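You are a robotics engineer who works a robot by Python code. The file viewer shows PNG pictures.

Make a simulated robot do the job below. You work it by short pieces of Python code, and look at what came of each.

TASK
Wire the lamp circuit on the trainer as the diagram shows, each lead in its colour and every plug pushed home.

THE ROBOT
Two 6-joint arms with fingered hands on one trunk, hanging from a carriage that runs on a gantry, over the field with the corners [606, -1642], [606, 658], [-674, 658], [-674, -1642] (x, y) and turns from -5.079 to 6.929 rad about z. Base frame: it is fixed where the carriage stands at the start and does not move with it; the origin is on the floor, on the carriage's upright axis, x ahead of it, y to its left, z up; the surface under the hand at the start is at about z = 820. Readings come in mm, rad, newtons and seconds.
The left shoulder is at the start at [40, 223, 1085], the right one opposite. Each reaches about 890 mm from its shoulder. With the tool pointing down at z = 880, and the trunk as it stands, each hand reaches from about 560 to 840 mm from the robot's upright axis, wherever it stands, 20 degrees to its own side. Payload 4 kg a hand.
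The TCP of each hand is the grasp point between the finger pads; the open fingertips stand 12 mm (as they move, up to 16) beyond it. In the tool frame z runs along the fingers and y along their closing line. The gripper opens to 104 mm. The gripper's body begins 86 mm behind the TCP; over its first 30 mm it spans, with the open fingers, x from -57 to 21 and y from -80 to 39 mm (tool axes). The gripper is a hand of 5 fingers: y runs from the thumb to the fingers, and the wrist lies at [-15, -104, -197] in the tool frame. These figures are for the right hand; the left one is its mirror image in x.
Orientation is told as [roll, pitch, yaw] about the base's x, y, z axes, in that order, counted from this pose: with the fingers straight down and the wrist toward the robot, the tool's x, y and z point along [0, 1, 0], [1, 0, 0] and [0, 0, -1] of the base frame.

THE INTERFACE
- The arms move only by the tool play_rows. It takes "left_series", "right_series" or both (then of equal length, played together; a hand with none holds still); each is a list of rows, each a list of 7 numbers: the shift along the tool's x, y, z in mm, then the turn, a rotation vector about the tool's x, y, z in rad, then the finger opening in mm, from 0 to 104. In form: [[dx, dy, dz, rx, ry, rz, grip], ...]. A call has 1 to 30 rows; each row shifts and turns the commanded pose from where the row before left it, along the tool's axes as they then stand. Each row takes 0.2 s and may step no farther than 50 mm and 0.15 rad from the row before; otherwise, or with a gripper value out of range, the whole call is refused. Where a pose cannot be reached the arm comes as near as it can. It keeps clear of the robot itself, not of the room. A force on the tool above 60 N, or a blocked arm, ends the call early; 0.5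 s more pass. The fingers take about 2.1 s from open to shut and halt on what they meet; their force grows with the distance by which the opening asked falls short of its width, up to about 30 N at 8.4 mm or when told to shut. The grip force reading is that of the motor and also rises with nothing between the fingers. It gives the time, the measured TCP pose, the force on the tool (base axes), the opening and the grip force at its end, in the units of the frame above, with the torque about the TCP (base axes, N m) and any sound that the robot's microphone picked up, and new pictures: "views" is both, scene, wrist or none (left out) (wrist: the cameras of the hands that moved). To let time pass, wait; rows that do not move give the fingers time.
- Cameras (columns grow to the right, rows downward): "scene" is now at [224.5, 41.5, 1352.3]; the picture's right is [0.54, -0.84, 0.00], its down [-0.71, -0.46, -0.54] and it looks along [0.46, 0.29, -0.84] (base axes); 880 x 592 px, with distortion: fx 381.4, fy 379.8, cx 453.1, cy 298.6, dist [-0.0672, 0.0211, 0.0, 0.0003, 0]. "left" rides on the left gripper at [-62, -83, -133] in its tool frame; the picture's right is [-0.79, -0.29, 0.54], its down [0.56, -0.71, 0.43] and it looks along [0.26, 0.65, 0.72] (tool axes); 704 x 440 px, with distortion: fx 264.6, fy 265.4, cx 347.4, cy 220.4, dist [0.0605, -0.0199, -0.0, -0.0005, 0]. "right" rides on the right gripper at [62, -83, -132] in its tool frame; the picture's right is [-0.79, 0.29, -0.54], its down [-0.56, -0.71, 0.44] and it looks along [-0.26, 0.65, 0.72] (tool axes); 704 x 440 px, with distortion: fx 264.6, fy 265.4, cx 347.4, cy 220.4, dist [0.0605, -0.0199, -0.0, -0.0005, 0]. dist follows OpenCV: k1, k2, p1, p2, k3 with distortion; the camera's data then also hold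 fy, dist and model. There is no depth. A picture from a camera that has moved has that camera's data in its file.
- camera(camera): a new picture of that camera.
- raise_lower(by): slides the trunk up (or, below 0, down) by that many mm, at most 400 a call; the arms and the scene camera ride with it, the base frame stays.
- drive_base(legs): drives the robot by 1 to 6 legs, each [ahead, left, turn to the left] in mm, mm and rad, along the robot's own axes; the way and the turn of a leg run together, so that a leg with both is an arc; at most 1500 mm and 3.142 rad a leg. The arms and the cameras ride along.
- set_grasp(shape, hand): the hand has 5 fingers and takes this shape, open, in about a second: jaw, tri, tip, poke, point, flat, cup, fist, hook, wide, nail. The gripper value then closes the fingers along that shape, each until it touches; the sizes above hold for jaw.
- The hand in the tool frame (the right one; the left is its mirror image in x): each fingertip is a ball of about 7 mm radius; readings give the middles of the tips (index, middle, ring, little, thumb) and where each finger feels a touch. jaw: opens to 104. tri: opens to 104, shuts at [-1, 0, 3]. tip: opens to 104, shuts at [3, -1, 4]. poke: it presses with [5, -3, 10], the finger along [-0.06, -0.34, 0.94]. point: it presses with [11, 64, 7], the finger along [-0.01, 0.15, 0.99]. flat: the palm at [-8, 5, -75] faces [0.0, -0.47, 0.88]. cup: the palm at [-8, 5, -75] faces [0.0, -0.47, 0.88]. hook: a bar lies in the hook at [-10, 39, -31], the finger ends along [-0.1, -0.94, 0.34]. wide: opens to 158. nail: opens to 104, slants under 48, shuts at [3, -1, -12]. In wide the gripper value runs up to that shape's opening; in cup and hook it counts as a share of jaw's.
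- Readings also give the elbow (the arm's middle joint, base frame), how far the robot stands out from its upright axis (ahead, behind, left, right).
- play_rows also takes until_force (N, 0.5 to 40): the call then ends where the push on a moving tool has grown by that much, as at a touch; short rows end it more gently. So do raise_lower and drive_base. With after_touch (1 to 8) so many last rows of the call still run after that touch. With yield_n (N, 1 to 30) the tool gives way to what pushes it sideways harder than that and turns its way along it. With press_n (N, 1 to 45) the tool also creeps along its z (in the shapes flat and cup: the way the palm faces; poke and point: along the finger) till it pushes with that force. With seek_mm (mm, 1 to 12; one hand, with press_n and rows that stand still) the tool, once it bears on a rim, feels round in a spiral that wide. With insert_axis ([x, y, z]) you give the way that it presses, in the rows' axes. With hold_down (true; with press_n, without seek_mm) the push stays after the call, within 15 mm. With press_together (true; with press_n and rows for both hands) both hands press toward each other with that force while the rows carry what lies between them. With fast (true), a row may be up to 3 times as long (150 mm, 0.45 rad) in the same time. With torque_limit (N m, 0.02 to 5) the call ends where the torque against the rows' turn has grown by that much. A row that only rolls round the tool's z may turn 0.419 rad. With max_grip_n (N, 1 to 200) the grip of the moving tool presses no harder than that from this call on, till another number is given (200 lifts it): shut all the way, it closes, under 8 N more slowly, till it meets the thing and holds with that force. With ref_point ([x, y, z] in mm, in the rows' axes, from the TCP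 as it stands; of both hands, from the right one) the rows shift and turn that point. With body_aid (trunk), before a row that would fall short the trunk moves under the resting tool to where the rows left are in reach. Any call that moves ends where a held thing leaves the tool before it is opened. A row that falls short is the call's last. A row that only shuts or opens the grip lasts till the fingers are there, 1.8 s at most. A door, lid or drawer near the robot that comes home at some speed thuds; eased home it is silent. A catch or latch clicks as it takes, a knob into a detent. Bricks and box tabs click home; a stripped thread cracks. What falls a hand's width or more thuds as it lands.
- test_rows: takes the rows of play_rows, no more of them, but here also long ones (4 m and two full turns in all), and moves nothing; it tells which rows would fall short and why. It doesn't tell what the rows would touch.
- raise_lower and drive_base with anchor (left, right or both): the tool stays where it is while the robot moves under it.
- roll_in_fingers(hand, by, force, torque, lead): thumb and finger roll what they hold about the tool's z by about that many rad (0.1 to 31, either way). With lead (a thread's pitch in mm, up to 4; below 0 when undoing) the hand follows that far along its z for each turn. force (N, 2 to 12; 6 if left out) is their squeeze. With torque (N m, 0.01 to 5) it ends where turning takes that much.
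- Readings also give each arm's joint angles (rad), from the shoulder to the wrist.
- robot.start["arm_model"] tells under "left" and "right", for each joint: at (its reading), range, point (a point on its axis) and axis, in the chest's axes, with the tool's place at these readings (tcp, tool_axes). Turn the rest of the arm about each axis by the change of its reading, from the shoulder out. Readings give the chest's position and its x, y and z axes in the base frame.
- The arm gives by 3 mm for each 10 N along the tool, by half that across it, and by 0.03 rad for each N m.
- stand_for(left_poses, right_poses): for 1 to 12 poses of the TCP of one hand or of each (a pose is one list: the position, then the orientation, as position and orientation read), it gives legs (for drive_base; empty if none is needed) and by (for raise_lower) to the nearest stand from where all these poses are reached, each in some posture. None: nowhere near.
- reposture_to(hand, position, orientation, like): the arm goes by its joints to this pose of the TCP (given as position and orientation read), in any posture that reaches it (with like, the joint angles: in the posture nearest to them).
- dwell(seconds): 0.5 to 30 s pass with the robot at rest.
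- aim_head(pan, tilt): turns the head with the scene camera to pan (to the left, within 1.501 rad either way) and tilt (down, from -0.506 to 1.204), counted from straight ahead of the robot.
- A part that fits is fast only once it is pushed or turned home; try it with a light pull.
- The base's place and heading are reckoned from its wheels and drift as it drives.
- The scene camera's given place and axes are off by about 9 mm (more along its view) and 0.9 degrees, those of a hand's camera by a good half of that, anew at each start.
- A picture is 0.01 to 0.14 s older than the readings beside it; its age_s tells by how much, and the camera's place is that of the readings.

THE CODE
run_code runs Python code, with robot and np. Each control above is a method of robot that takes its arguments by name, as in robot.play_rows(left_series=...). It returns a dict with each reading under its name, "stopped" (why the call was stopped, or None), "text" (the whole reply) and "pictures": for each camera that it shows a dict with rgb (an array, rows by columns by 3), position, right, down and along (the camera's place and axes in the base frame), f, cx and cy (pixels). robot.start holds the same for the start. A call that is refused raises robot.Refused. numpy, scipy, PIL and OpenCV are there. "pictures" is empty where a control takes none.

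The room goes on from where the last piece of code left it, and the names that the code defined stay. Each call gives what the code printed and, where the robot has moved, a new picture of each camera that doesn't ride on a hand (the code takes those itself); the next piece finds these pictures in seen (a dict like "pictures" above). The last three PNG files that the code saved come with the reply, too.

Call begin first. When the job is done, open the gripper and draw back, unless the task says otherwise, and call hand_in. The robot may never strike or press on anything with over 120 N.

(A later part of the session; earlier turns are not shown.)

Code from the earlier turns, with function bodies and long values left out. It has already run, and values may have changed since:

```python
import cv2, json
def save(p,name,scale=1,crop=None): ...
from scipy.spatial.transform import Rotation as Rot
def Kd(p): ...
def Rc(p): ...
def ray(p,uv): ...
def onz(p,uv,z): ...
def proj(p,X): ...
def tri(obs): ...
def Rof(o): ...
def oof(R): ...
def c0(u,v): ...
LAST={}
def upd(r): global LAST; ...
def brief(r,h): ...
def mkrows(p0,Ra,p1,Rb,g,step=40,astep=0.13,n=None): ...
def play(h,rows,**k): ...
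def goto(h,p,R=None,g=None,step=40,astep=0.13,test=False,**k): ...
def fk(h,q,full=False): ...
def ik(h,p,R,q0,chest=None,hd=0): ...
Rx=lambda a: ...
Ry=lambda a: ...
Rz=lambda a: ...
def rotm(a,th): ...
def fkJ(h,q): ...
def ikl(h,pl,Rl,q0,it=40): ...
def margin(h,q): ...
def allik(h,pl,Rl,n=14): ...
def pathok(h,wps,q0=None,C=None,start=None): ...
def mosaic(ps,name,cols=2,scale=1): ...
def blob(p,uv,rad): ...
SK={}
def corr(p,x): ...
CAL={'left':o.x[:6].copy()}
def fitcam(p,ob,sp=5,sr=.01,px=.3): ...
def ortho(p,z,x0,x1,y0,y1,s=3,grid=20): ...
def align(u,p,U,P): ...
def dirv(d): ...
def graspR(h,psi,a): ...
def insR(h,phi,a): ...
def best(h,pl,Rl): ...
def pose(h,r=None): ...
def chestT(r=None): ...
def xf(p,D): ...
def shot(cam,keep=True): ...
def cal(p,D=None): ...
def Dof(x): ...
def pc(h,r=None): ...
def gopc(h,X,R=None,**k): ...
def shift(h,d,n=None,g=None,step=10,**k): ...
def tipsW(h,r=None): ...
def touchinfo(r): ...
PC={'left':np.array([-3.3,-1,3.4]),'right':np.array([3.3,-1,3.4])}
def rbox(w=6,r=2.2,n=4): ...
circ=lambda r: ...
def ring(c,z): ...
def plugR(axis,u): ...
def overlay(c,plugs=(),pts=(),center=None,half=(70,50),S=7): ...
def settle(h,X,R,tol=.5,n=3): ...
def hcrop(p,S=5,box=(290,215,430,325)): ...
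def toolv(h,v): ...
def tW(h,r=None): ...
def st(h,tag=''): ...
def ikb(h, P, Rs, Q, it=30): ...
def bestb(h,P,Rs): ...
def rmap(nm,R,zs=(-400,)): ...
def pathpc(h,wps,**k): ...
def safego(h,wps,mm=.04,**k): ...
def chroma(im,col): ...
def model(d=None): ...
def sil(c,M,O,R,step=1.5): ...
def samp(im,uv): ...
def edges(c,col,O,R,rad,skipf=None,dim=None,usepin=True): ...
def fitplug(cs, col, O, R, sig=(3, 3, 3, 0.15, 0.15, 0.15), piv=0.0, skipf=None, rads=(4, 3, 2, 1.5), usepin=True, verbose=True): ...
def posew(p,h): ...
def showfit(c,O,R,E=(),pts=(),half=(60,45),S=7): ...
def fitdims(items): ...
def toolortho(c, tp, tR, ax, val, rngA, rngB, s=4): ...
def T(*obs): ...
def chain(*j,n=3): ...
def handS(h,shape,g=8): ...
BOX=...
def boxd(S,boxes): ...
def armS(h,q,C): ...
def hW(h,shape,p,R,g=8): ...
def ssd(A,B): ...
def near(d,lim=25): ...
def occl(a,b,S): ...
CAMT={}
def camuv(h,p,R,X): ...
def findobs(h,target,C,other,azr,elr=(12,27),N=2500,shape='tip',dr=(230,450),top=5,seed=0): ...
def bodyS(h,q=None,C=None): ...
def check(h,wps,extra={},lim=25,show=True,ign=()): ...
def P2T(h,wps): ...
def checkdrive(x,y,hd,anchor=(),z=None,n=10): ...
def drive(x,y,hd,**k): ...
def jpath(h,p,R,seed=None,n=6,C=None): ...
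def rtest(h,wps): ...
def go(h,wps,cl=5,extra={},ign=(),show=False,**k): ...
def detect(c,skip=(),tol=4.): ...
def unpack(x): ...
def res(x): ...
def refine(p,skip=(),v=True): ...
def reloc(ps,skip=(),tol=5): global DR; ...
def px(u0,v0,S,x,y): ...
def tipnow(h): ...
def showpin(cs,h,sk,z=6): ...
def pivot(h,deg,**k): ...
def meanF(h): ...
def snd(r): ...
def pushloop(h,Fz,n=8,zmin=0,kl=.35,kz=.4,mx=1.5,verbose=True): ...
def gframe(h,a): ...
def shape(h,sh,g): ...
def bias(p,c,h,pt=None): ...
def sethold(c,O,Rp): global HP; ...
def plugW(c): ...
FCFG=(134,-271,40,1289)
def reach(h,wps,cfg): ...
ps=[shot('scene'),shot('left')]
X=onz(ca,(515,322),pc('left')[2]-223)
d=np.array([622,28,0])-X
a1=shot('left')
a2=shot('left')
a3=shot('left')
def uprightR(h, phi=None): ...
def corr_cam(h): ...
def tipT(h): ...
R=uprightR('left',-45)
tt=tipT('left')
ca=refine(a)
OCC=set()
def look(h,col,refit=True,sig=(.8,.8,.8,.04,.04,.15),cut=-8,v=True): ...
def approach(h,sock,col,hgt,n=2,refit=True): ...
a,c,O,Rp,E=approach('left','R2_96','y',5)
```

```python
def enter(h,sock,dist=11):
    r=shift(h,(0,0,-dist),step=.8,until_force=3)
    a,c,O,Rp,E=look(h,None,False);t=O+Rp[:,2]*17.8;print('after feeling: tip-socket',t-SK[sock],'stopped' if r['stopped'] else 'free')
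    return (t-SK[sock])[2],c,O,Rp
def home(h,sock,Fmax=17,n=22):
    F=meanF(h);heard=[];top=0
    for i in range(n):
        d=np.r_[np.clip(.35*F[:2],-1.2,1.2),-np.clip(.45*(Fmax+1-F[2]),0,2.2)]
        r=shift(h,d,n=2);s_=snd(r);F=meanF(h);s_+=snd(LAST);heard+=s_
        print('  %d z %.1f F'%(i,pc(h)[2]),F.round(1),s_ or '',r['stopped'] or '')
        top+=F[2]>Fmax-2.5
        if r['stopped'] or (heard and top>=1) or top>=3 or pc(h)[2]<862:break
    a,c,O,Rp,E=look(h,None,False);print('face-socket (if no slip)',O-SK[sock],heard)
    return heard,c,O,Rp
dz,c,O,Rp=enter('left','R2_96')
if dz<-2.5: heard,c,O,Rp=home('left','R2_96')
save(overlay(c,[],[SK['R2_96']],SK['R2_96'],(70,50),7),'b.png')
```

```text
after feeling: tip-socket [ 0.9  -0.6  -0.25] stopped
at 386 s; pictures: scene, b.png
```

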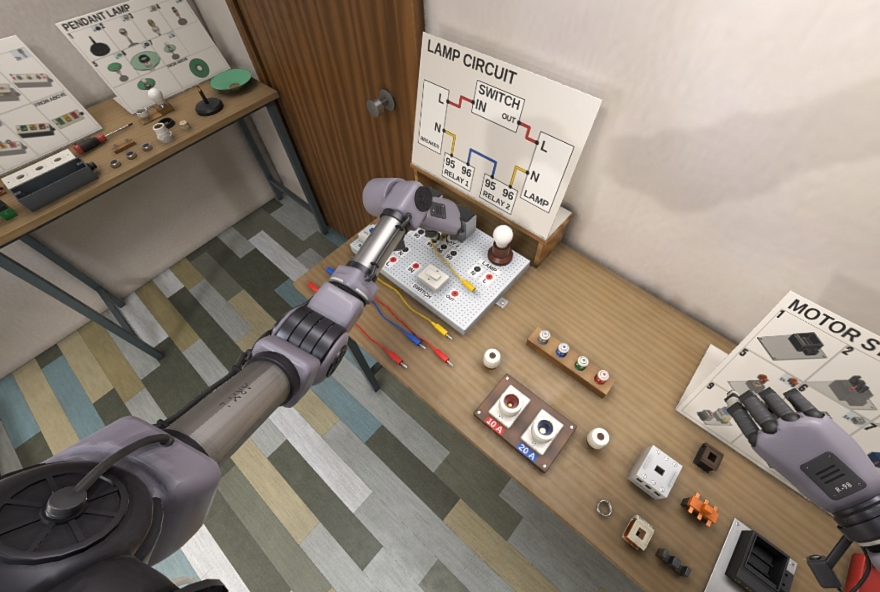

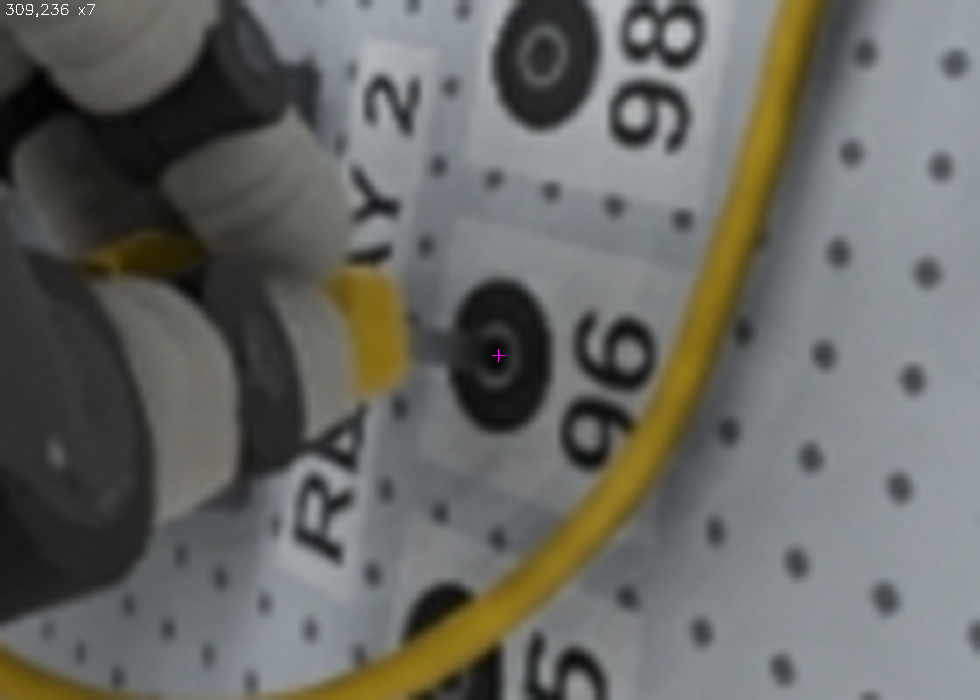

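```python
shift('left',(-.9,.6,0))
r=play('left',[[0,0,0,0,0,0,0]]*2,press_n=7,seek_mm=2.5,insert_axis=toolv('left',(0,0,-1)))
print([l for l in r['text'].split('\n') if not l.startswith(('right','left_','chest','stands','robot','head','trunk'))]);st('left')
a,c,O,Rp,E=look('left',None,False);t=O+Rp[:,2]*17.8;print(t-SK['R2_96'])
save(overlay(c,[],[SK['R2_96']],SK['R2_96'],(70,50),7),'b.png')
```

```text
['time: 397.4', "left joints allow a turn about the tool's z of: [0.349, -2.618]", 'the left tool went since the first touch: [-0.9, -2.6, -6.0]', 'stopped in row 2 (left hand): the held thing left the tool; the commanded pose is now the measured one']
 pc [676.27 193.37 880.7 ] F [-0.43 -0.49  4.56] g 0.0 30.0 tips [[672.9, 189.1, 878.8], [673.8, 195.3, 884.1]] touch None stopped in row 2 (left hand): the held thing left the tool; the commanded pose is now the measured one 
[ 0.01 -1.91 -6.59]
at 397 s; pictures: scene, b.png
```

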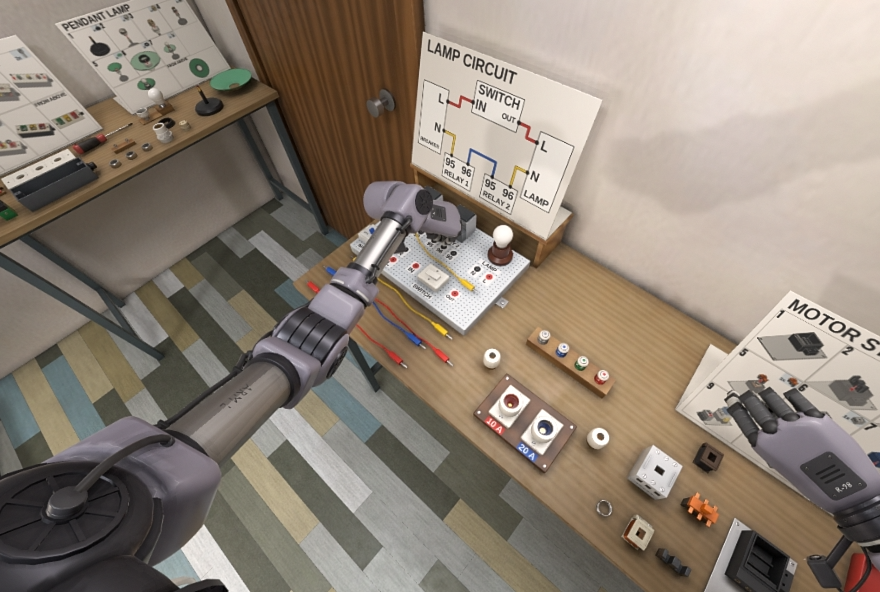

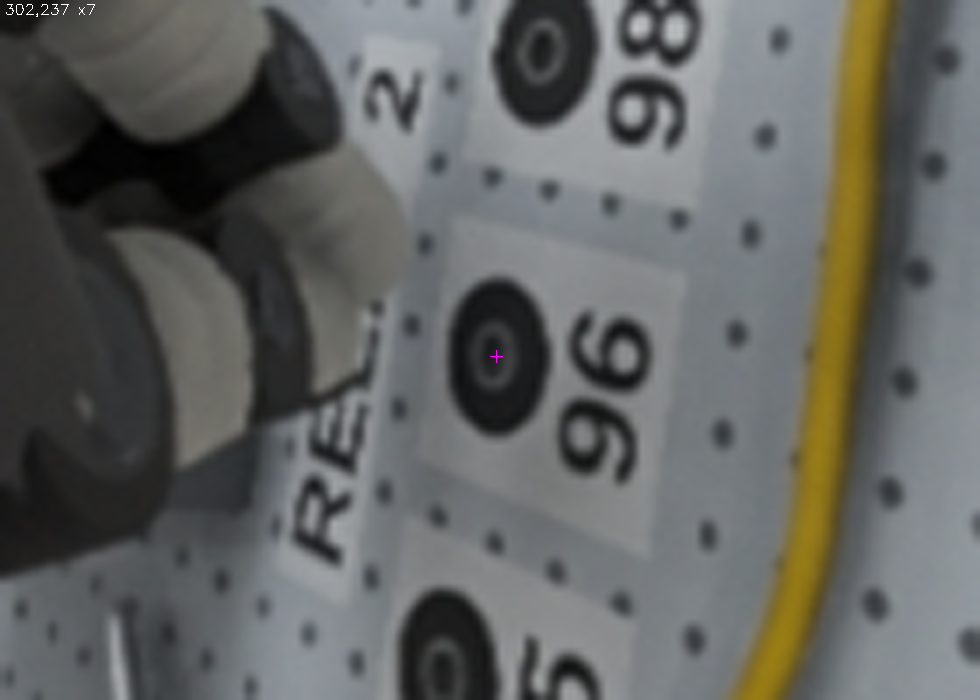

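```python
print(LAST['text'])
r=shift('left',(0,0,15),step=3,g=0);st('left')
r=play('left',[[0,0,0,0,0,0,24]]*3);st('left')
p,R=pose('left');go('left',[(p+[-15,-10,50],R),(p+[-50,0,90],R)],step=10);upd(robot.dwell(seconds=.5))
a=shot('left');save(a,'a.png',2)
```

```text
time: 397.4
left_position: [675.7, 189.9, 883.6]
left_orientation: [0.37, 0.004, -0.788]
left_contact_force: [0.0, 0.1, 0.3]
left_mean force: [-0.43, -0.49, 4.56]
left_ft_torque: [-0.04, 0.0, 0.02]
left_grip_width: 0.0
left_finger_force: 30.0
left_shape: tri
left_fingertips: [[-4.7, 0.2, 3.3], [9.6, 0.3, 1.2], [26.9, -4.0, -65.9], [42.7, -6.2, -69.8], [1.9, -3.6, 0.2]]
left_joint angles: [0.672, 0.414, 0.0, 1.0, 0.738, -1.103, -1.225]
left_elbow: [273.8, 86.0, 1087.1]
right_position: [594.1, -422.6, 1095.2]
right_orientation: [-0.967, -0.448, 1.824]
right_contact_force: [-0.8, -0.3, -0.4]
right_mean force: [0.03, -0.01, -0.06]
right_ft_torque: [-0.02, 0.03, -0.02]
right_grip_width: 14.0
right_finger_force: 0.1
right_shape: tip
right_fingertips: [[7.4, 13.1, 4.2], [-9.5, -4.2, -46.4], [-26.0, -7.1, -55.2], [-41.2, -9.7, -62.1], [-0.8, -15.8, 2.1]]
right_joint angles: [0.323, 0.339, 0.0, 2.005, 1.41, -1.196, -1.524]
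right_elbow: [195.7, -617.0, 1014.6]
left joints allow a turn about the tool's z of: [0.349, -2.618]
the left tool went since the first touch: [-0.9, -2.6, -6.0]
trunk travel left (down, up): [-646.0, 154.0]
robot x, y, heading: [19.3, -283.9, 0.014]
stands out: [702.0, 94.0, 546.0, 401.0]
chest position: [18.3, -281.7, 1313.2]
chest axes: [[0.9999, 0.0163, 0.0], [-0.0163, 0.9999, 0.0], [0.0, 0.0, 1.0]]
head pan, tilt: [0.698, 1.0]
stopped in row 2 (left hand): the held thing left the tool; the commanded pose is now the measured one
 pc [674.77 192.87 897.2 ] F [-0.1  1.1 -0.8] g 0.0 30.4 tips [[671.4, 188.6, 895.3], [672.3, 194.8, 900.6]] touch None  
 pc [674.88 192.87 897.11] F [-0.06 -0.09 -0.2 ] g 22.7 0.0 tips [[683.7, 174.2, 893.7], [660.1, 206.6, 896.7]] touch None
at 404 s; pictures: scene, a.png
```

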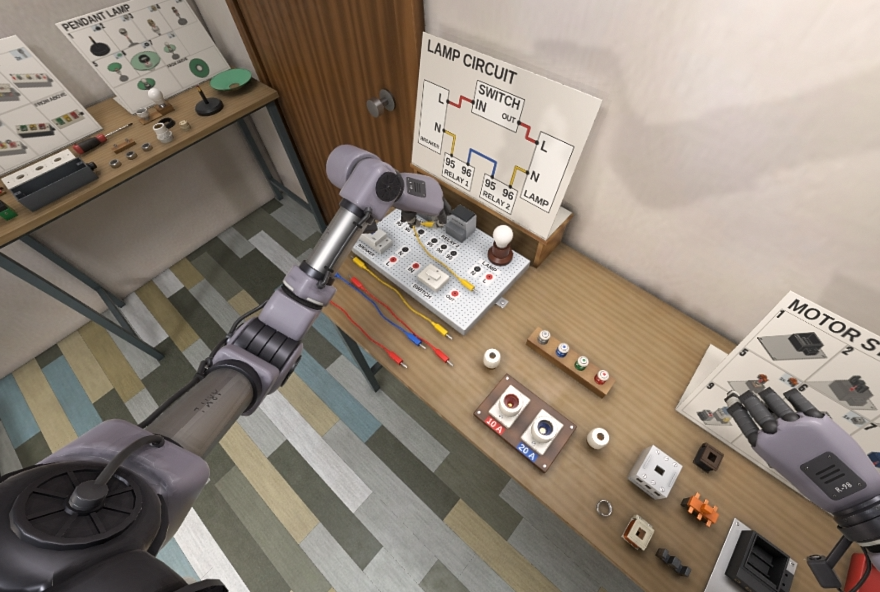

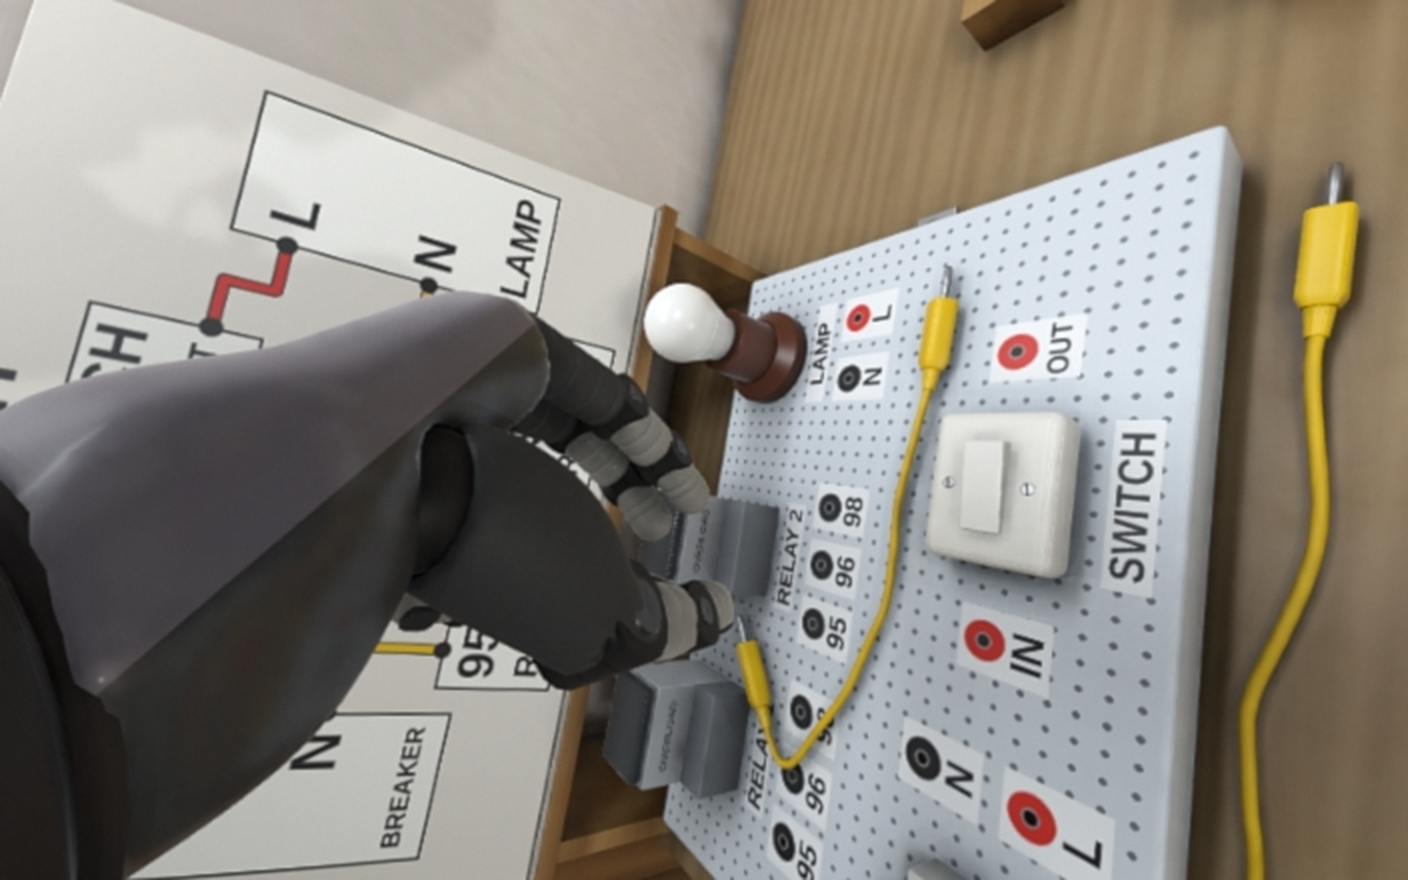

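```python
def fitlying(c,col,O,psi,zs,sig=4,rads=(6,4,3,2,1.5),v=True):
    R=plugR(dirv(psi),dirv(psi+90));O=np.array([O[0],O[1],zs+6.])
    O,R,Es=fitplug([c],col,O,R,sig=(sig,.05,sig,.003,.15,.01),piv=-15,rads=rads,usepin=False,skipf=lambda X,k:X[2]<-33,verbose=False)
    psi=np.degrees(np.arctan2(R[1,2],R[0,2]))
    if v:print('lying plug face',O,'psi %.1f'%psi,len(Es[0]))
    return O,psi,R,Es[0]
ca=refine(a)
f=onz(ca,(941/2,299/2),856);r_=onz(ca,(932/2,370/2),856);psi=np.degrees(np.arctan2(*(f-r_)[1::-1]));print(f,r_,psi)
O,psi,Rl,E=fitlying(ca,'y',f,psi,850)
shape('left','nail',22)
def pickpose(h,O,psi,zs,up,a=28,gp=18.5):
    return np.r_[(O-dirv(psi)*gp)[:2],zs+7+up],graspR(h,psi,a)
X,R=pickpose('left',O,psi,850,0);print(near(boxd(hW('left','nail',X-R@PC['left'],R,22),BOX),30))
X,R=pickpose('left',O,psi,850,24)
go('left',P2T('left',[((600,110,980),R),(X+[0,0,40],R),(X,R)]),step=20,show=True);upd(robot.dwell(seconds=.5))
a=shot('left');c=cal(a);O2,psi2,Rl,E=fitlying(c,'y',O,psi,850);tw=tipsW('left')
save(showfit(c,O2,Rl,E,[tw[0],tw[4]],(110,80),4),'a.png')
```

```text
left 11 sockets; shift [0.9  0.05 1.24] [-0.1  0.8 -0.2] err 0.13
[627.87  57.18 856.  ] [627.27  93.07 856.  ] -89.03403214244787
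lying plug face [626.78  58.85 856.  ] psi -91.3 66
{'sw': -9, 'rocker': -1, 'board': 0, 'table': 30}
ok  m0.64 e0.000 sv0.45 [ 0.4  0.5  1.6  0.8 -1.3  0.4] {}
ok  m0.70 e0.000 sv0.47 [ 0.4  0.4  1.4  0.7 -1.2  0.3] {}
ok  m0.75 e0.000 sv0.44 [ 0.4  0.3  1.3  0.7 -1.1  0.2] {'rocker': 11, 'sw': 11, 'board': 24}
lying plug face [626.03  60.82 856.  ] psi -92.6 65
at 413 s; pictures: scene, a.png
```

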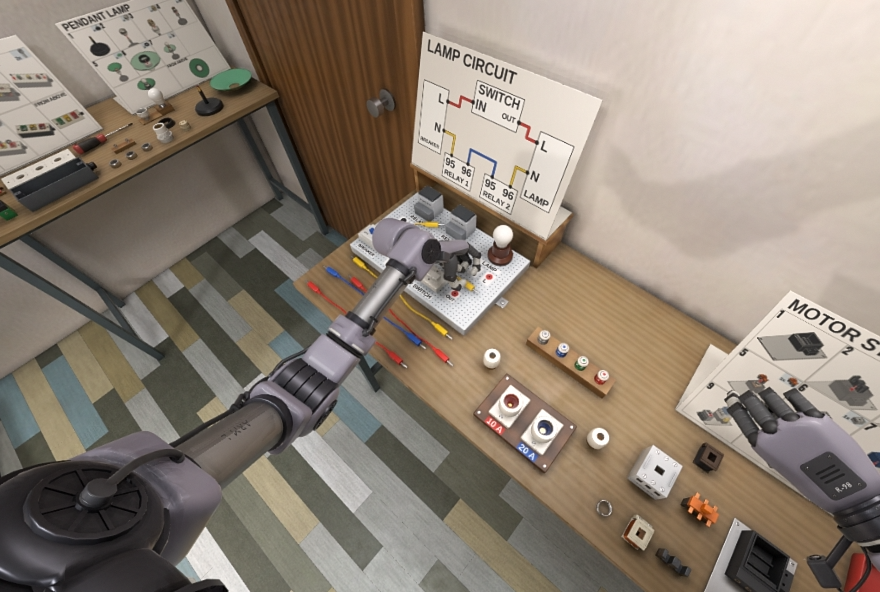

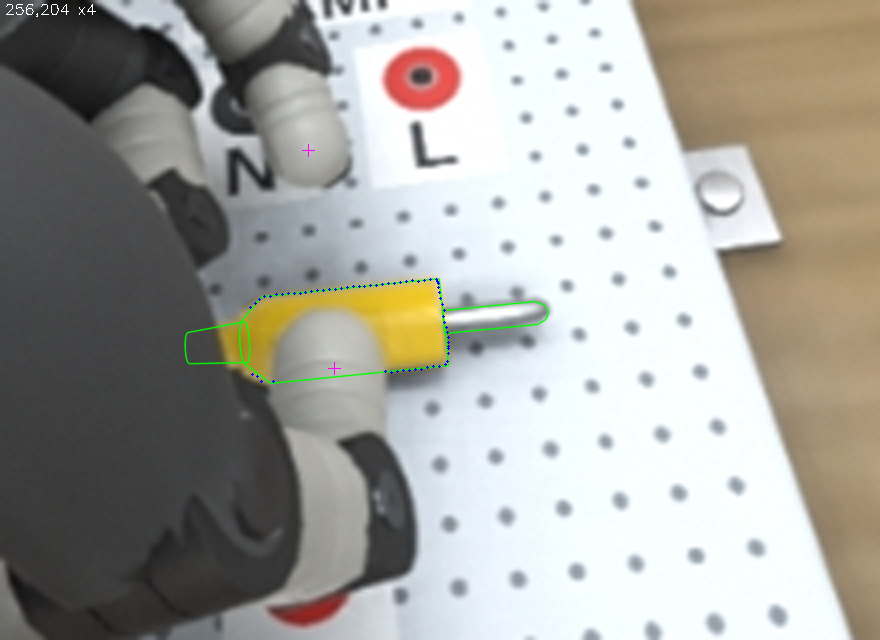

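```python
O,psi=O2,psi2
for aa in [20,14,8,2]:
    X,R=pickpose('left',O,psi,850,0,aa);print(aa,near(boxd(hW('left','nail',X-R@PC['left'],R,22),BOX),30),check('left',P2T('left',[(X,R)]),show=False,ign=('board',)))
for dx,dy,dp in [(25,0,0),(28,-10,0),(20,-15,-10)]:
    X,R=pickpose('left',O+[dx,dy,0],psi+dp,850,0,28);print(dx,dy,dp,near(boxd(hW('left','nail',X-R@PC['left'],R,22),BOX),30))
```

```text
20 {'sw': -4, 'board': 0, 'rocker': 4, 'table': 30} (np.True_, np.float64(-3.8021182266573987))
14 {'board': 0, 'sw': 1, 'rocker': 6, 'table': 30} (np.True_, np.float64(0.9952138168666824))
8 {'board': 0, 'sw': 4, 'rocker': 9, 'table': 30} (np.True_, np.float64(4.199208424302713))
2 {'board': -1, 'sw': 8, 'rocker': 11, 'table': 29} (np.True_, np.float64(7.8768806672969784))
25 0 0 {'board': 0, 'sw': 13, 'lampb': 14, 'lamp': 19, 'rocker': 25, 'table': 30}
28 -10 0 {'board': 0, 'lampb': 11, 'sw': 15, 'lamp': 16, 'rocker': 28, 'table': 30}
20 -15 -10 {'board': 0, 'lampb': 14, 'lamp': 19, 'sw': 21, 'table': 30}
at 413 s; pictures: none, as the robot has not moved
```

```python
def nailpick(h,col,O,psi,zs,a=28,gp=18.5,g=22,off=0,close=5):
    # from the hover pose: measure, go down, press, close
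    upd(robot.dwell(seconds=.5));p=shot(h);c=cal(p);O,psi,Rl,E=fitlying(c,col,O,psi,zs,sig=3)
    X,R=pickpose(h,O,psi,zs,9,a,gp);X=X+off*(R@gframe(h,0)[0])
    gopc(h,X,R,g=g,step=5);d=X-pc(h);d[2]=0
    if np.linalg.norm(d)>1.2: shift(h,d*.8)
    r=shift(h,(0,0,-14),step=1,until_force=2.5);st(h,'down')
    if pc(h)[2]>zs+10.5: print('held up');return False
    dn=toolv(h,(0,0,-1))
    play(h,[[0,0,0,0,0,0,g]]*4,press_n=3,insert_axis=dn)
    play(h,[[0,0,0,0,0,0,0]]*5,press_n=3,insert_axis=dn,max_grip_n=close);st(h,'closed')
    return True
X,R=pickpose('left',O,psi,850,24,6,12)
go('left',P2T('left',[(X+[0,0,10],R),(X,R)]),step=10)
if nailpick('left','y',O,psi,850,a=6,gp=12):
    shift('left',(0,0,7),step=3);st('left')
    R2=Rz(-8)@pose('left')[1];X2=pc('left')+[22,-16,0]
    go('left',P2T('left',[(X2,R2)]),step=5,astep=.04,cl=2)
    shift('left',(0,0,-10),step=1,until_force=2);st('left')
    play('left',[[0,0,0,0,0,0,22]]*3);shift('left',(0,0,25),step=6)
a=shot('left');c=cal(a);O,psi,Rl,E=fitlying(c,'y',X2+dirv(psi-8)*12,psi-8,850)
save(showfit(c,O,Rl,E,[],(110,80),4),'a.png')
```

```text
lying plug face [626.46  61.04 856.02] psi -92.9 65
down pc [628.42  74.46 858.92] F [-0.1 -0.3  1.9] g 22.4 0.1 tips [[646.6, 74.5, 858.9], [610.5, 73.8, 859.4]] touch [(4, [610.8, 73.4, 851.3])] stopped in row 13 (left hand): the force on the tool changed by as much as was asked; the commanded pose now lies on the row's line, as far along as the tool got 
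closed pc [628.12  73.56 857.02] F [-0.62 -0.09  3.  ] g 9.0 5.1 tips [[638.7, 72.2, 856.0], [614.2, 75.4, 858.4]] touch [(0, [634.7, 73.7, 855.7]), (4, [618.1, 74.3, 854.7])]  
 pc [628.13  74.13 862.51] F [ 0.7 -0.9  0.2] g 8.7 4.7 tips [[638.7, 72.8, 861.5], [614.2, 75.9, 863.9]] touch [(0, [633.9, 74.0, 862.0]), (4, [620.1, 75.8, 863.1])]  
 pc [652.19  57.74 857.52] F [-0.4 -0.4 -0.5] g 9.0 4.7 tips [[662.5, 54.9, 856.5], [638.6, 61.4, 858.9]] touch [(0, [657.6, 56.9, 857.5]), (4, [644.4, 60.6, 858.3])] stopped in row 9 (left hand): the force on the tool changed by as much as was asked; the commanded pose now lies on the row's line, as far along as the tool got 
lying plug face [647.97  45.29 856.  ] psi -99.0 69
at 432 s; pictures: scene, a.png
```

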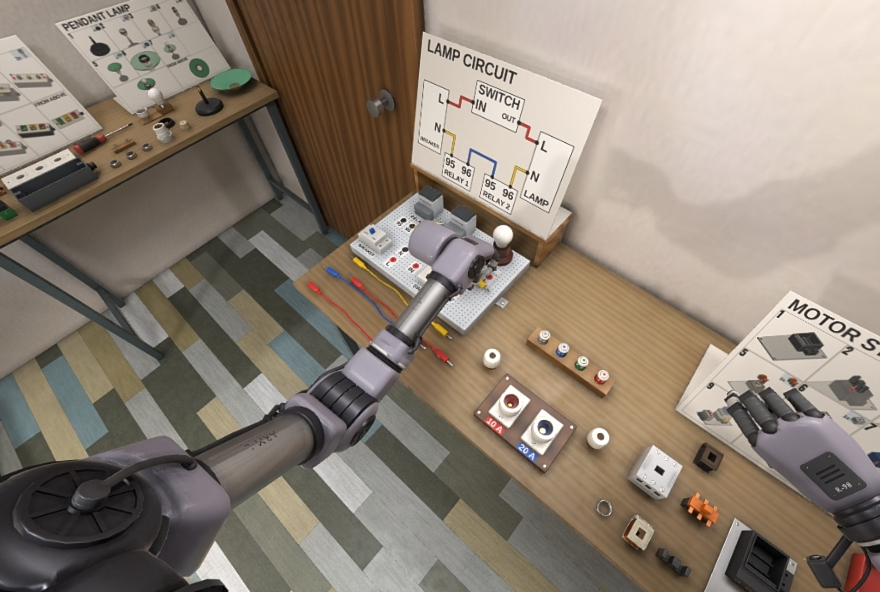

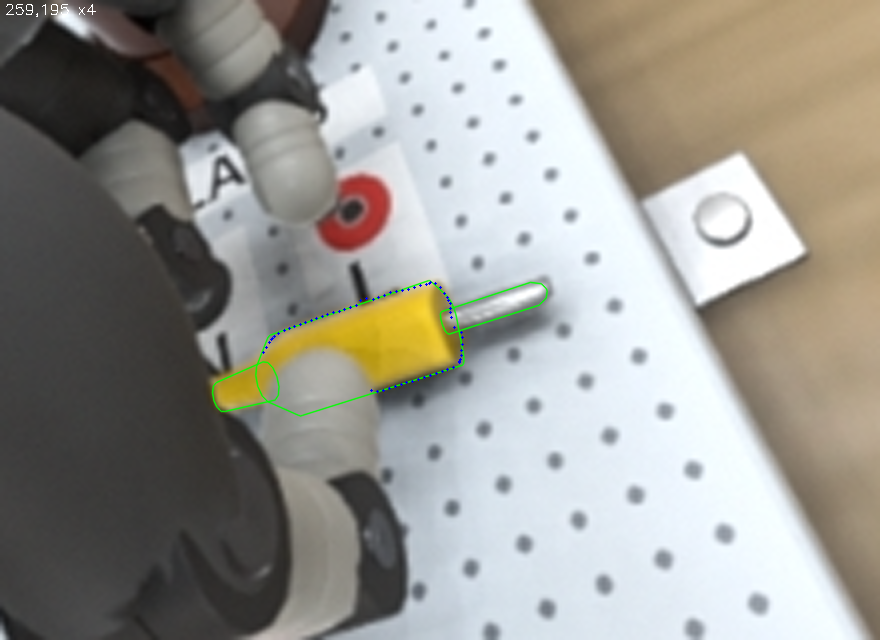

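```python
X,R=pickpose('left',O,psi,850,24,29)
go('left',P2T('left',[(X+[0,0,8],R),(X,R)]),step=10,show=True)
ok=nailpick('left','y',O,psi,850,a=29)
assert ok
shift('left',(0,2,14),step=4);st('left')
for f in (12,20,30): play('left',[[0,0,0,0,0,0,0]]*3,max_grip_n=f)
st('left');a=shot('left');assert len(tW('left'))==2
R=pose('left')[1]
go('left',P2T('left',[((630,90,915),R),((600,160,950),insR('left',-25,75)),((570,230,950),insR('left',-45,29))]),step=12,astep=.07,show=True);st('left')
a2=shot('left')
mosaic([hcrop(a,5,(280,210,420,320)),hcrop(a2,5,(280,210,420,320))],'a.png');save(a2,'b.png',1.5)
checkdrive(*FCFG[:3],anchor=('left',))
```

```text
ok  m0.61 e0.000 sv0.38 [ 0.6  0.3  1.2  0.8 -1.2  0.1] {'lamp': 19}
ok  m0.72 e0.000 sv0.37 [ 0.6  0.3  1.1  0.8 -1.2  0. ] {'lamp': 19, 'board': 24}
lying plug face [648.46  44.52 855.99] psi -98.8 67
down pc [651.12  62.96 858.16] F [-0.3 -0.6  0.8] g 22.0 0.0 tips [[669.7, 60.5, 857.9], [633.5, 65.0, 859.2]] touch [(4, [638.8, 66.0, 850.0])] stopped in row 9 (left hand): the force on the tool changed by as much as was asked; the commanded pose now lies on the row's line, as far along as the tool got 
closed pc [653.02  62.46 858.16] F [-0.27 -0.1   2.72] g 9.4 5.3 tips [[663.9, 60.2, 858.2], [639.0, 65.3, 859.3]] touch [(0, [659.4, 61.0, 857.1]), (4, [645.2, 64.6, 855.6])]  
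 pc [653.6   65.76 871.76] F [-0.1  0.3  0.3] g 7.3 2.5 tips [[663.5, 62.6, 871.5], [639.6, 68.2, 871.9]] touch [(0, [659.1, 64.1, 870.0]), (4, [645.0, 67.1, 870.9])]  
 pc [653.3   65.36 871.36] F [-0.09 -0.55 -0.05] g 6.4 13.6 tips [[662.8, 63.0, 871.3], [640.6, 69.3, 871.0]] touch [(0, [658.3, 64.4, 870.9]), (4, [645.4, 67.9, 870.2])]  
ok  m0.76 e0.000 sv0.39 [ 0.5  0.4  1.3  0.8 -1.2  0.1] {}
ok  m0.74 e0.000 sv0.44 [ 0.3  0.4  1.6  0.4 -1.2 -0.3] {}
ok  m0.78 e0.000 sv0.22 [-0.1  0.6  1.7  0.2 -0.3 -0.6] {}
 pc [571.05 230.31 949.99] F [ 0.1  0.  -0.1] g 5.8 13.5 tips [[578.7, 224.0, 947.6], [561.9, 240.6, 950.6]] touch [(0, [575.9, 227.3, 950.0]), (4, [565.7, 236.0, 950.7])]  
drive ok margin 0.22 {}
at 452 s; pictures: scene, a.png, b.png
```

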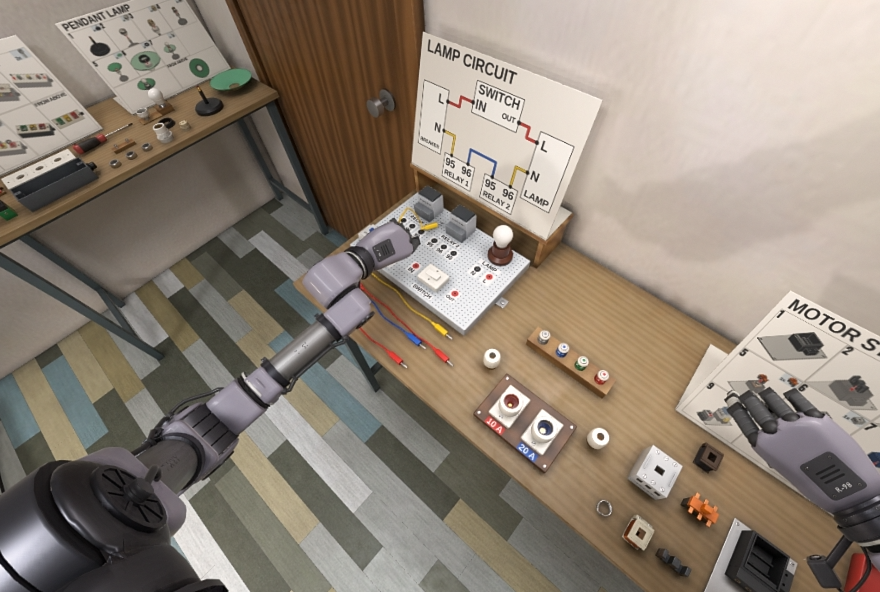

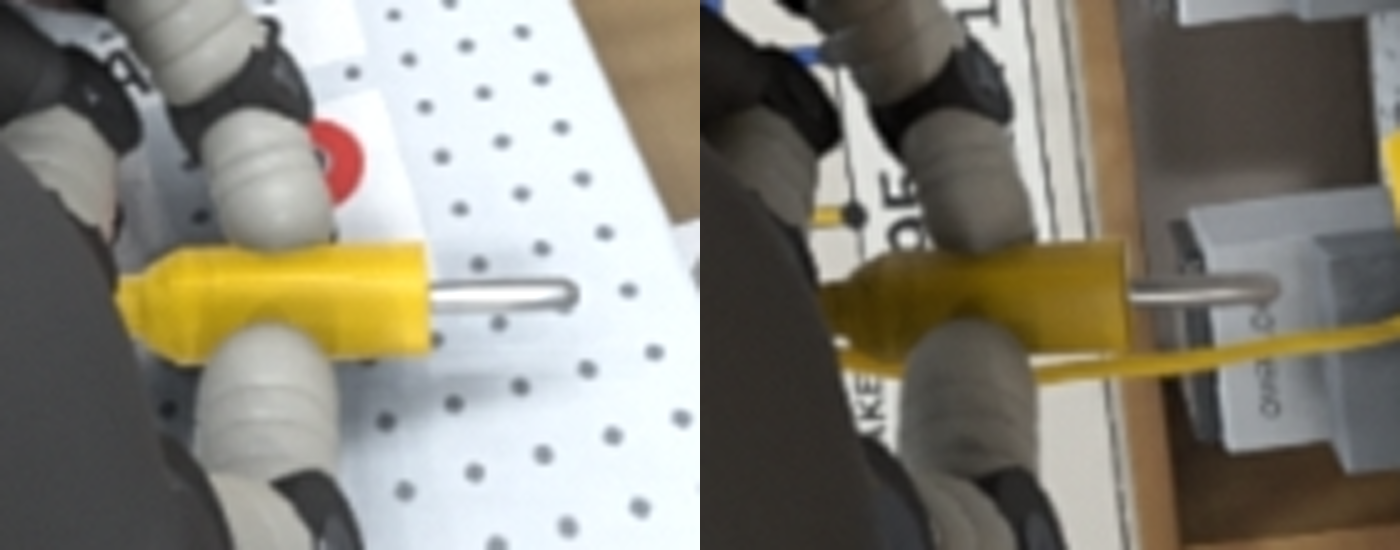

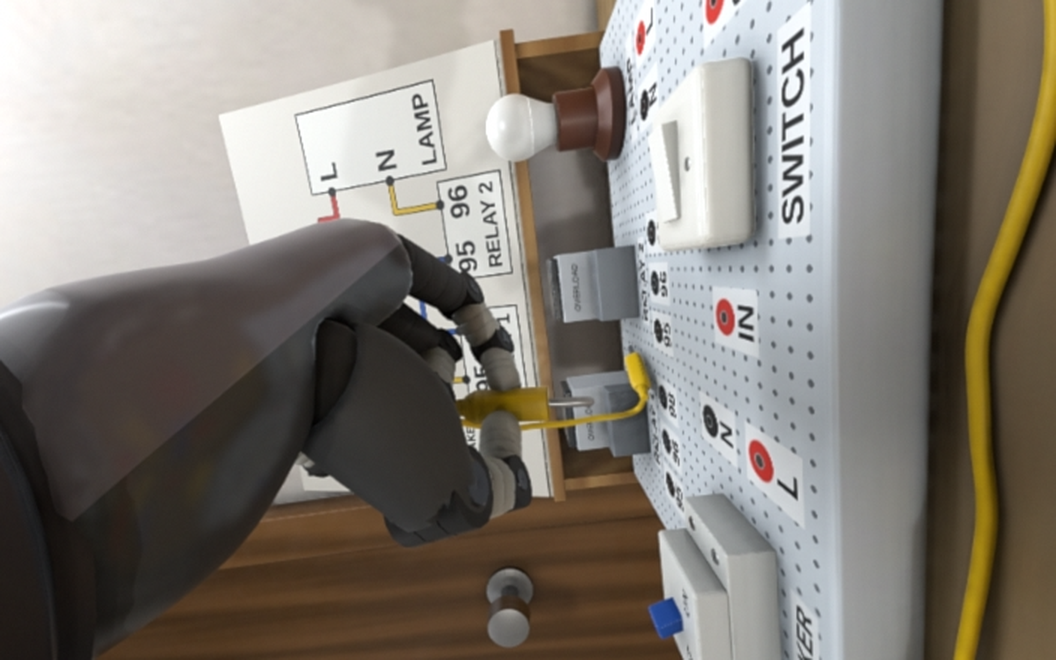

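```python
def holdnail(h,col,a=29,gp=18.5,dn=2.2,pic=None):
    p=pic or shot(h);c=cal(p);tp,tR=posew(p,h);u,ax=gframe(h,a);n=np.cross(ax,u);n*=np.sign(n[2])
    Rp=tR@plugR(ax,u);O=tp+tR@(PC[h]+ax*gp+n*dn)
    O,Rp,Es=fitplug([c],col,O,Rp,sig=(2,.15,3,.012,.12,.03),piv=-gp,skipf=lambda X,k:k=='b' and (-27<X[2]<-9 or X[2]<-33),rads=(5,4,3,2,1.5))
    sethold(c,O,Rp);return c,O,Rp,Es[0]
c1,O1,R1,E1=holdnail('left','y',pic=a);print(tipT('left'))
c2,O2,R2,E2=holdnail('left','y',pic=a2);print(tipT('left'))
mosaic([showfit(c1,O1,R1,E1,half=(55,30),S=6),showfit(c2,O2,R2,E2,half=(55,30),S=6)],'a.png')
R=uprightR('left',-45);tt=tipT('left')
print(check('left',[(SK['L']+[0,0,30]-R@tt,R),(SK['L']+[0,0,-12]-R@tt,R)],lim=30))
```

```text
fit d [-1.86  0.04 -0.11] [  0.49   0.76 -13.72] sd [0.13 0.17 0.12] [ 1.06  0.7  11.7 ] n [65] med 0.2
[-33.29  -8.92   6.09]
fit d [-1.37  0.02 -1.58] [ 0.8   1.68 13.32] sd [0.15 0.15 0.16] [1.94 0.71 2.51] n [65] med 0.22
[-32.64  -9.22   6.73]
ok  m0.92 e0.000 sv0.18 [-0.   0.6  1.5  0.4 -0.3 -0.8] {}
ok  m0.94 e0.000 sv0.13 [ 0.   0.5  1.4  0.5 -0.2 -1. ] {'board': 15, 'brk': 18, 'table': 25, 'brk2': 28}
(np.True_, np.float64(15.41705253495013))
at 452 s; pictures: a.png
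```

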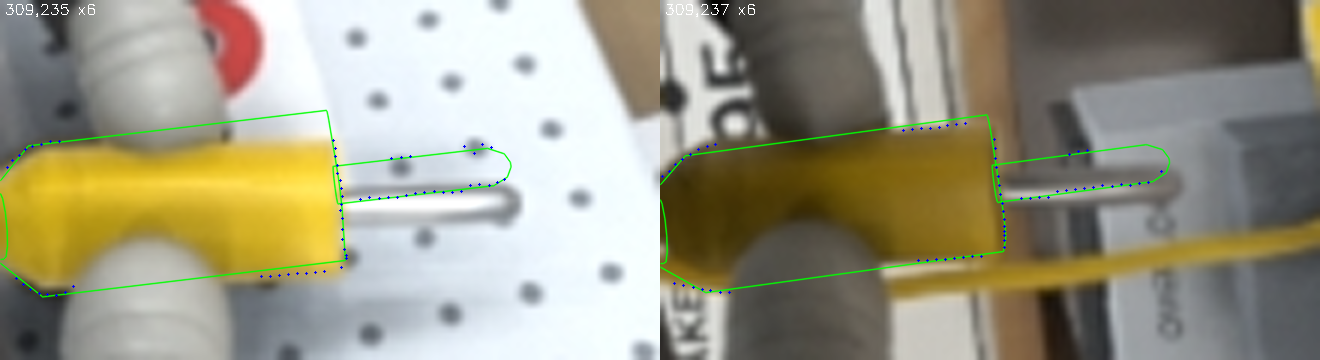

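```python
def coarse(c,col,O,Rp,piv,dofs,zr=((-8,0),(-33,-27))):
    # dofs: list of (index 0..5, values); maximise colour inside minus outside
    import itertools
    ch=chroma(np.asarray(c['rgb']),col);ch=np.clip(ch,0,np.percentile(samp(ch,proj(c,O)[0]+np.mgrid[-15:15,-15:15].reshape(2,-1).T),92))
    v=Rp.T@(c['position']-O);v[2]=0;v/=np.linalg.norm(v);sdir=np.array([-v[1],v[0],0]);hw=(6.2-3)*(abs(sdir[0])+abs(sdir[1]))+3
    zs=np.concatenate([np.arange(a+1,b-.9,1.5) for a,b in zr if b>-20]+[np.arange(-30,-26,1.5) for a,b in zr if b<=-20])
    ins=np.array([sdir*s_*(hw-1.2)+[0,0,z] for s_ in(-1,1) for z in zs]);outs=np.array([sdir*s_*(hw+1.2)+[0,0,z] for s_ in(-1,1) for z in zs])
    vz=(Rp.T@(c['position']-O));k=abs(vz[2])/np.linalg.norm(vz[:2]);ez=hw*k
    ins=np.vstack([ins,[sdir*s_+[0,0,ez-1.3] for s_ in(-4,-3,3,4)]*2]);outs=np.vstack([outs,[sdir*s_+[0,0,ez+1.3] for s_ in(-4,-3,3,4)]*2])
    c0_=O+Rp@[0,0,piv];best=(-9,None)
    for vals in itertools.product(*[d[1] for d in dofs]):
        x=np.zeros(6);x[[d[0] for d in dofs]]=vals;R=Rp@rotm(x[3:]/(np.linalg.norm(x[3:])+1e-12),np.linalg.norm(x[3:]));O2=c0_+Rp@x[:3]-R@[0,0,piv]
        uv=proj(c,np.vstack([ins,outs])@R.T+O2);w=samp(ch,uv);sc=w[:len(ins)].mean()-w[len(ins):].mean()
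        if sc>best[0]:best=(sc,O2,R,x)
    return best[1],best[2]
def holdnail(h,col,a=29,gp=18.5,dn=2.2,pic=None):
    p=pic or shot(h);c=cal(p);tp,tR=posew(p,h);u,ax=gframe(h,a);n=np.cross(ax,u);n*=np.sign(n[2])
    Rp=tR@plugR(ax,u);O=tp+tR@(PC[h]+ax*gp+n*dn)
    O,Rp=coarse(c,col,O,Rp,-gp,[(0,np.arange(-5,4,.7)),(2,np.arange(-4,4.1,.7)),(4,np.radians(np.arange(-12,12.1,2)))])
    O,Rp,Es=fitplug([c],col,O,Rp,sig=(1,.15,1,.012,.03,.03),piv=-gp,skipf=lambda X,k:k=='b' and (-27<X[2]<-9 or X[2]<-33),rads=(2,1.5))
    sethold(c,O,Rp);return c,O,Rp,Es[0]
c1,O1,R1,E1=holdnail('left','y',pic=a);print(tipT('left'))
c2,O2,R2,E2=holdnail('left','y',pic=a2);print(tipT('left'))
mosaic([showfit(c1,O1,R1,E1,half=(55,30),S=6),showfit(c2,O2,R2,E2,half=(55,30),S=6)],'a.png')
```

```text
fit d [-0.8   0.04  0.58] [-0.24  1.64  8.35] sd [0.16 0.16 0.11] [0.77 0.44 2.83] n [96] med 0.17
[-32.58 -13.26   5.45]
fit d [0.   0.01 0.53] [ -0.32  -0.38 -11.2 ] sd [0.18 0.15 0.18] [ 0.88  0.58 13.45] n [71] med 0.29
[-31.57 -15.12   6.02]
at 452 s; pictures: a.png
```

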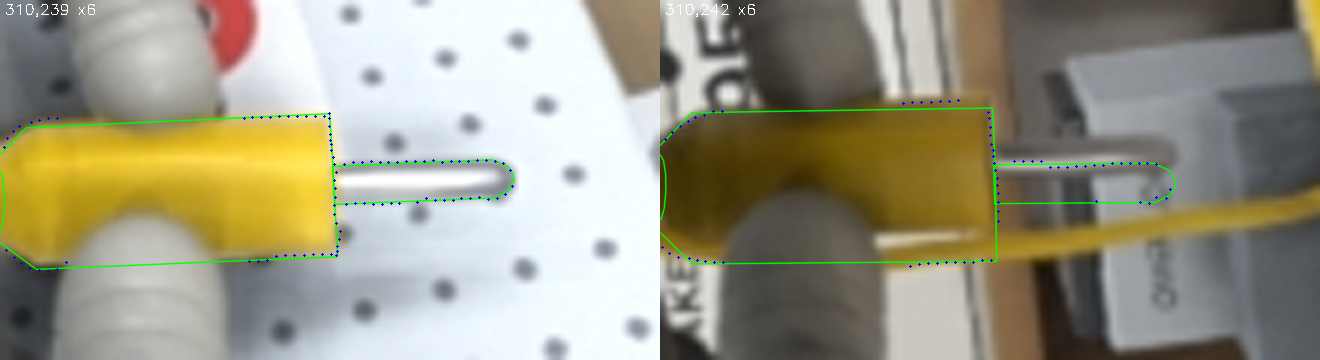

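```python
sethold(c1,O1,R1)
R=uprightR('left',-45);tt=tipT('left')
go('left',[(SK['L']+[0,0,35]-R@tt,R)],step=8);upd(robot.dwell(seconds=.5))
a,c,O,Rp,E=approach('left','L','y',14,refit=False)
im1=showfit(c,O,Rp,(),[SK['L']],(70,40),6)
save(im1,'a.png')
```

```text
tip-socket [ 0.23 -1.3  34.47] axis [-0.   -0.01 -1.  ] nsock 3
tip-socket [-0.47  0.1  14.3 ] axis [-0.   -0.01 -1.  ] nsock 0
at 459 s; pictures: scene, a.png
```

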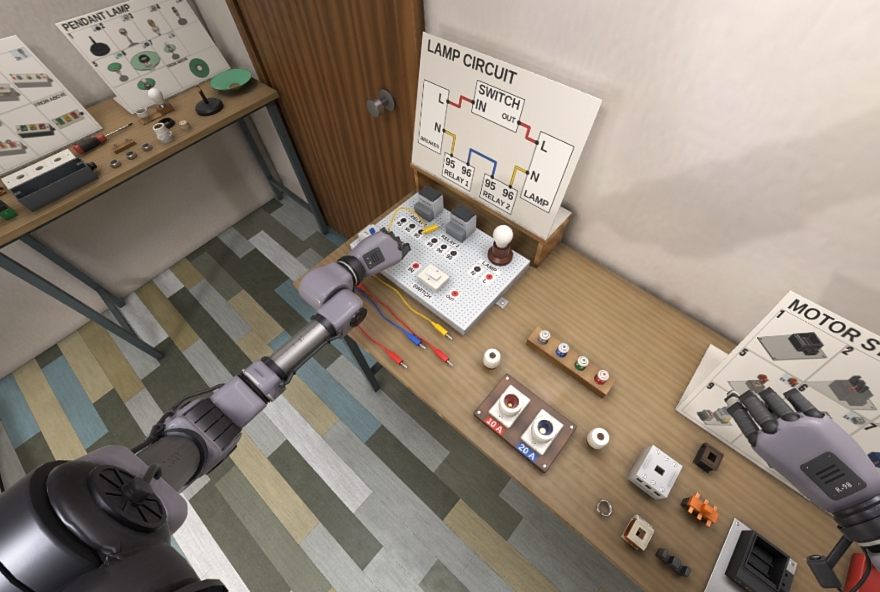

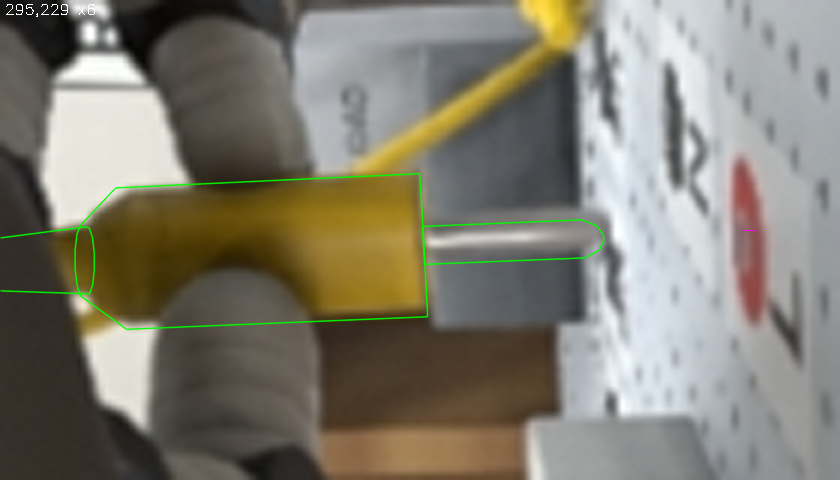

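```python
def redcen(c,n):
    uv=proj(c,SK[n])[0];im=np.asarray(c['rgb']);ch=chroma(im,'r');r=int(11*c['f']/np.linalg.norm(SK[n]-c['position']))+4
    u0,v0=int(uv[0])-r,int(uv[1])-r;w=ch[v0:v0+2*r+1,u0:u0+2*r+1]
    if w.max()<.15:return None
    w=cv2.resize(w,None,fx=4,fy=4,interpolation=cv2.INTER_CUBIC);m=(w>.45*w.max()).astype(np.uint8)
    hull=cv2.convexHull(cv2.findNonZero(m));M=cv2.moments(hull)
    return np.array([u0+(M['m10']/M['m00']+.5)/4-.5,v0+(M['m01']/M['m00']+.5)/4-.5]) if M['m00']>0 else None
def refine(p,skip=(),v=True,red=None):
    c=cal(p);ob=detect(c,skip)
    if red and red not in ob:
        b=redcen(c,red)
        if b is not None and np.linalg.norm(b-proj(c,SK[red])[0])<6: ob[red]=b
    if len(ob)>=1:
        x,e=fitcam(c,ob,.8,.003,.2);c=corr(c,x)
        if v:print(p['cam'],len(ob),'sockets; shift',x[:3],np.round(x[3:]*1e3,1),'err',e.max().round(2))
    elif v: print(p['cam'],'no sockets')
    return c
def nudge(c,uv):
    # turn the held-plug model about the pinch so that its tip falls on pixel uv
    O,Rp=plugW(c);t=O+Rp[:,2]*17.8;d=np.linalg.norm(t-c['position']);t2=c['position']+ray(c,uv)*d;piv=O-Rp[:,2]*18
    Rn=Rot.align_vectors([t2-piv],[t-piv])[0].as_matrix()@Rp;sethold(c,t2-Rn[:,2]*17.8,Rn)
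c=refine(a,red='L');nudge(c,px(295,229,6,605,234))
def lowalign(h,sock,hgt,n=2):
    for i in range(n+1):
        a=shot(h);c=refine(a,OCC,v=False,red=sock);O,Rp=plugW(c);t=O+Rp[:,2]*17.8;d=SK[sock]+[0,0,hgt]-t;print('tip-socket',t-SK[sock])
        if i==n or (np.linalg.norm(d[:2])<.6 and abs(d[2])<1.5):break
        shift(h,d,step=3);upd(robot.dwell(seconds=.5))
    return c,O,Rp
c,O,Rp=lowalign('left','L',5)
im1=showfit(c,O,Rp,(),[SK['L']],(55,30),6)
z0=pc('left')[2];h0=(O+Rp[:,2]*17.8-SK['L'])[2]
r=shift('left',(0,0,-12),step=.8,until_force=3);st('left');print('depth',z0-pc('left')[2]-h0)
a=shot('left');c=cal(a);O,Rp=plugW(c)
mosaic([im1,showfit(c,O,Rp,(),[SK['L']],(55,30),6)],'a.png')
```

```text
left 1 sockets; shift [ 0.04 -0.81  0.09] [ 1.4  0.  -0.4] err 0.02
tip-socket [-0.04 -1.27 14.03]
tip-socket [-0.37 -1.03  4.48]
tip-socket [1.26 1.03 4.19]
 pc [571.71 266.78 882.14] F [-0.3  0.   1.5] g 6.2 18.9 tips [[577.7, 260.2, 881.6], [562.0, 274.7, 883.1]] touch [(0, [576.0, 262.9, 882.4]), (4, [567.8, 274.1, 881.4])] stopped in row 15 (left hand): the force on the tool changed by as much as was asked; the commanded pose now lies on the row's line, as far along as the tool got 
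depth 3.5889609016250006
at 466 s; pictures: scene, a.png
```

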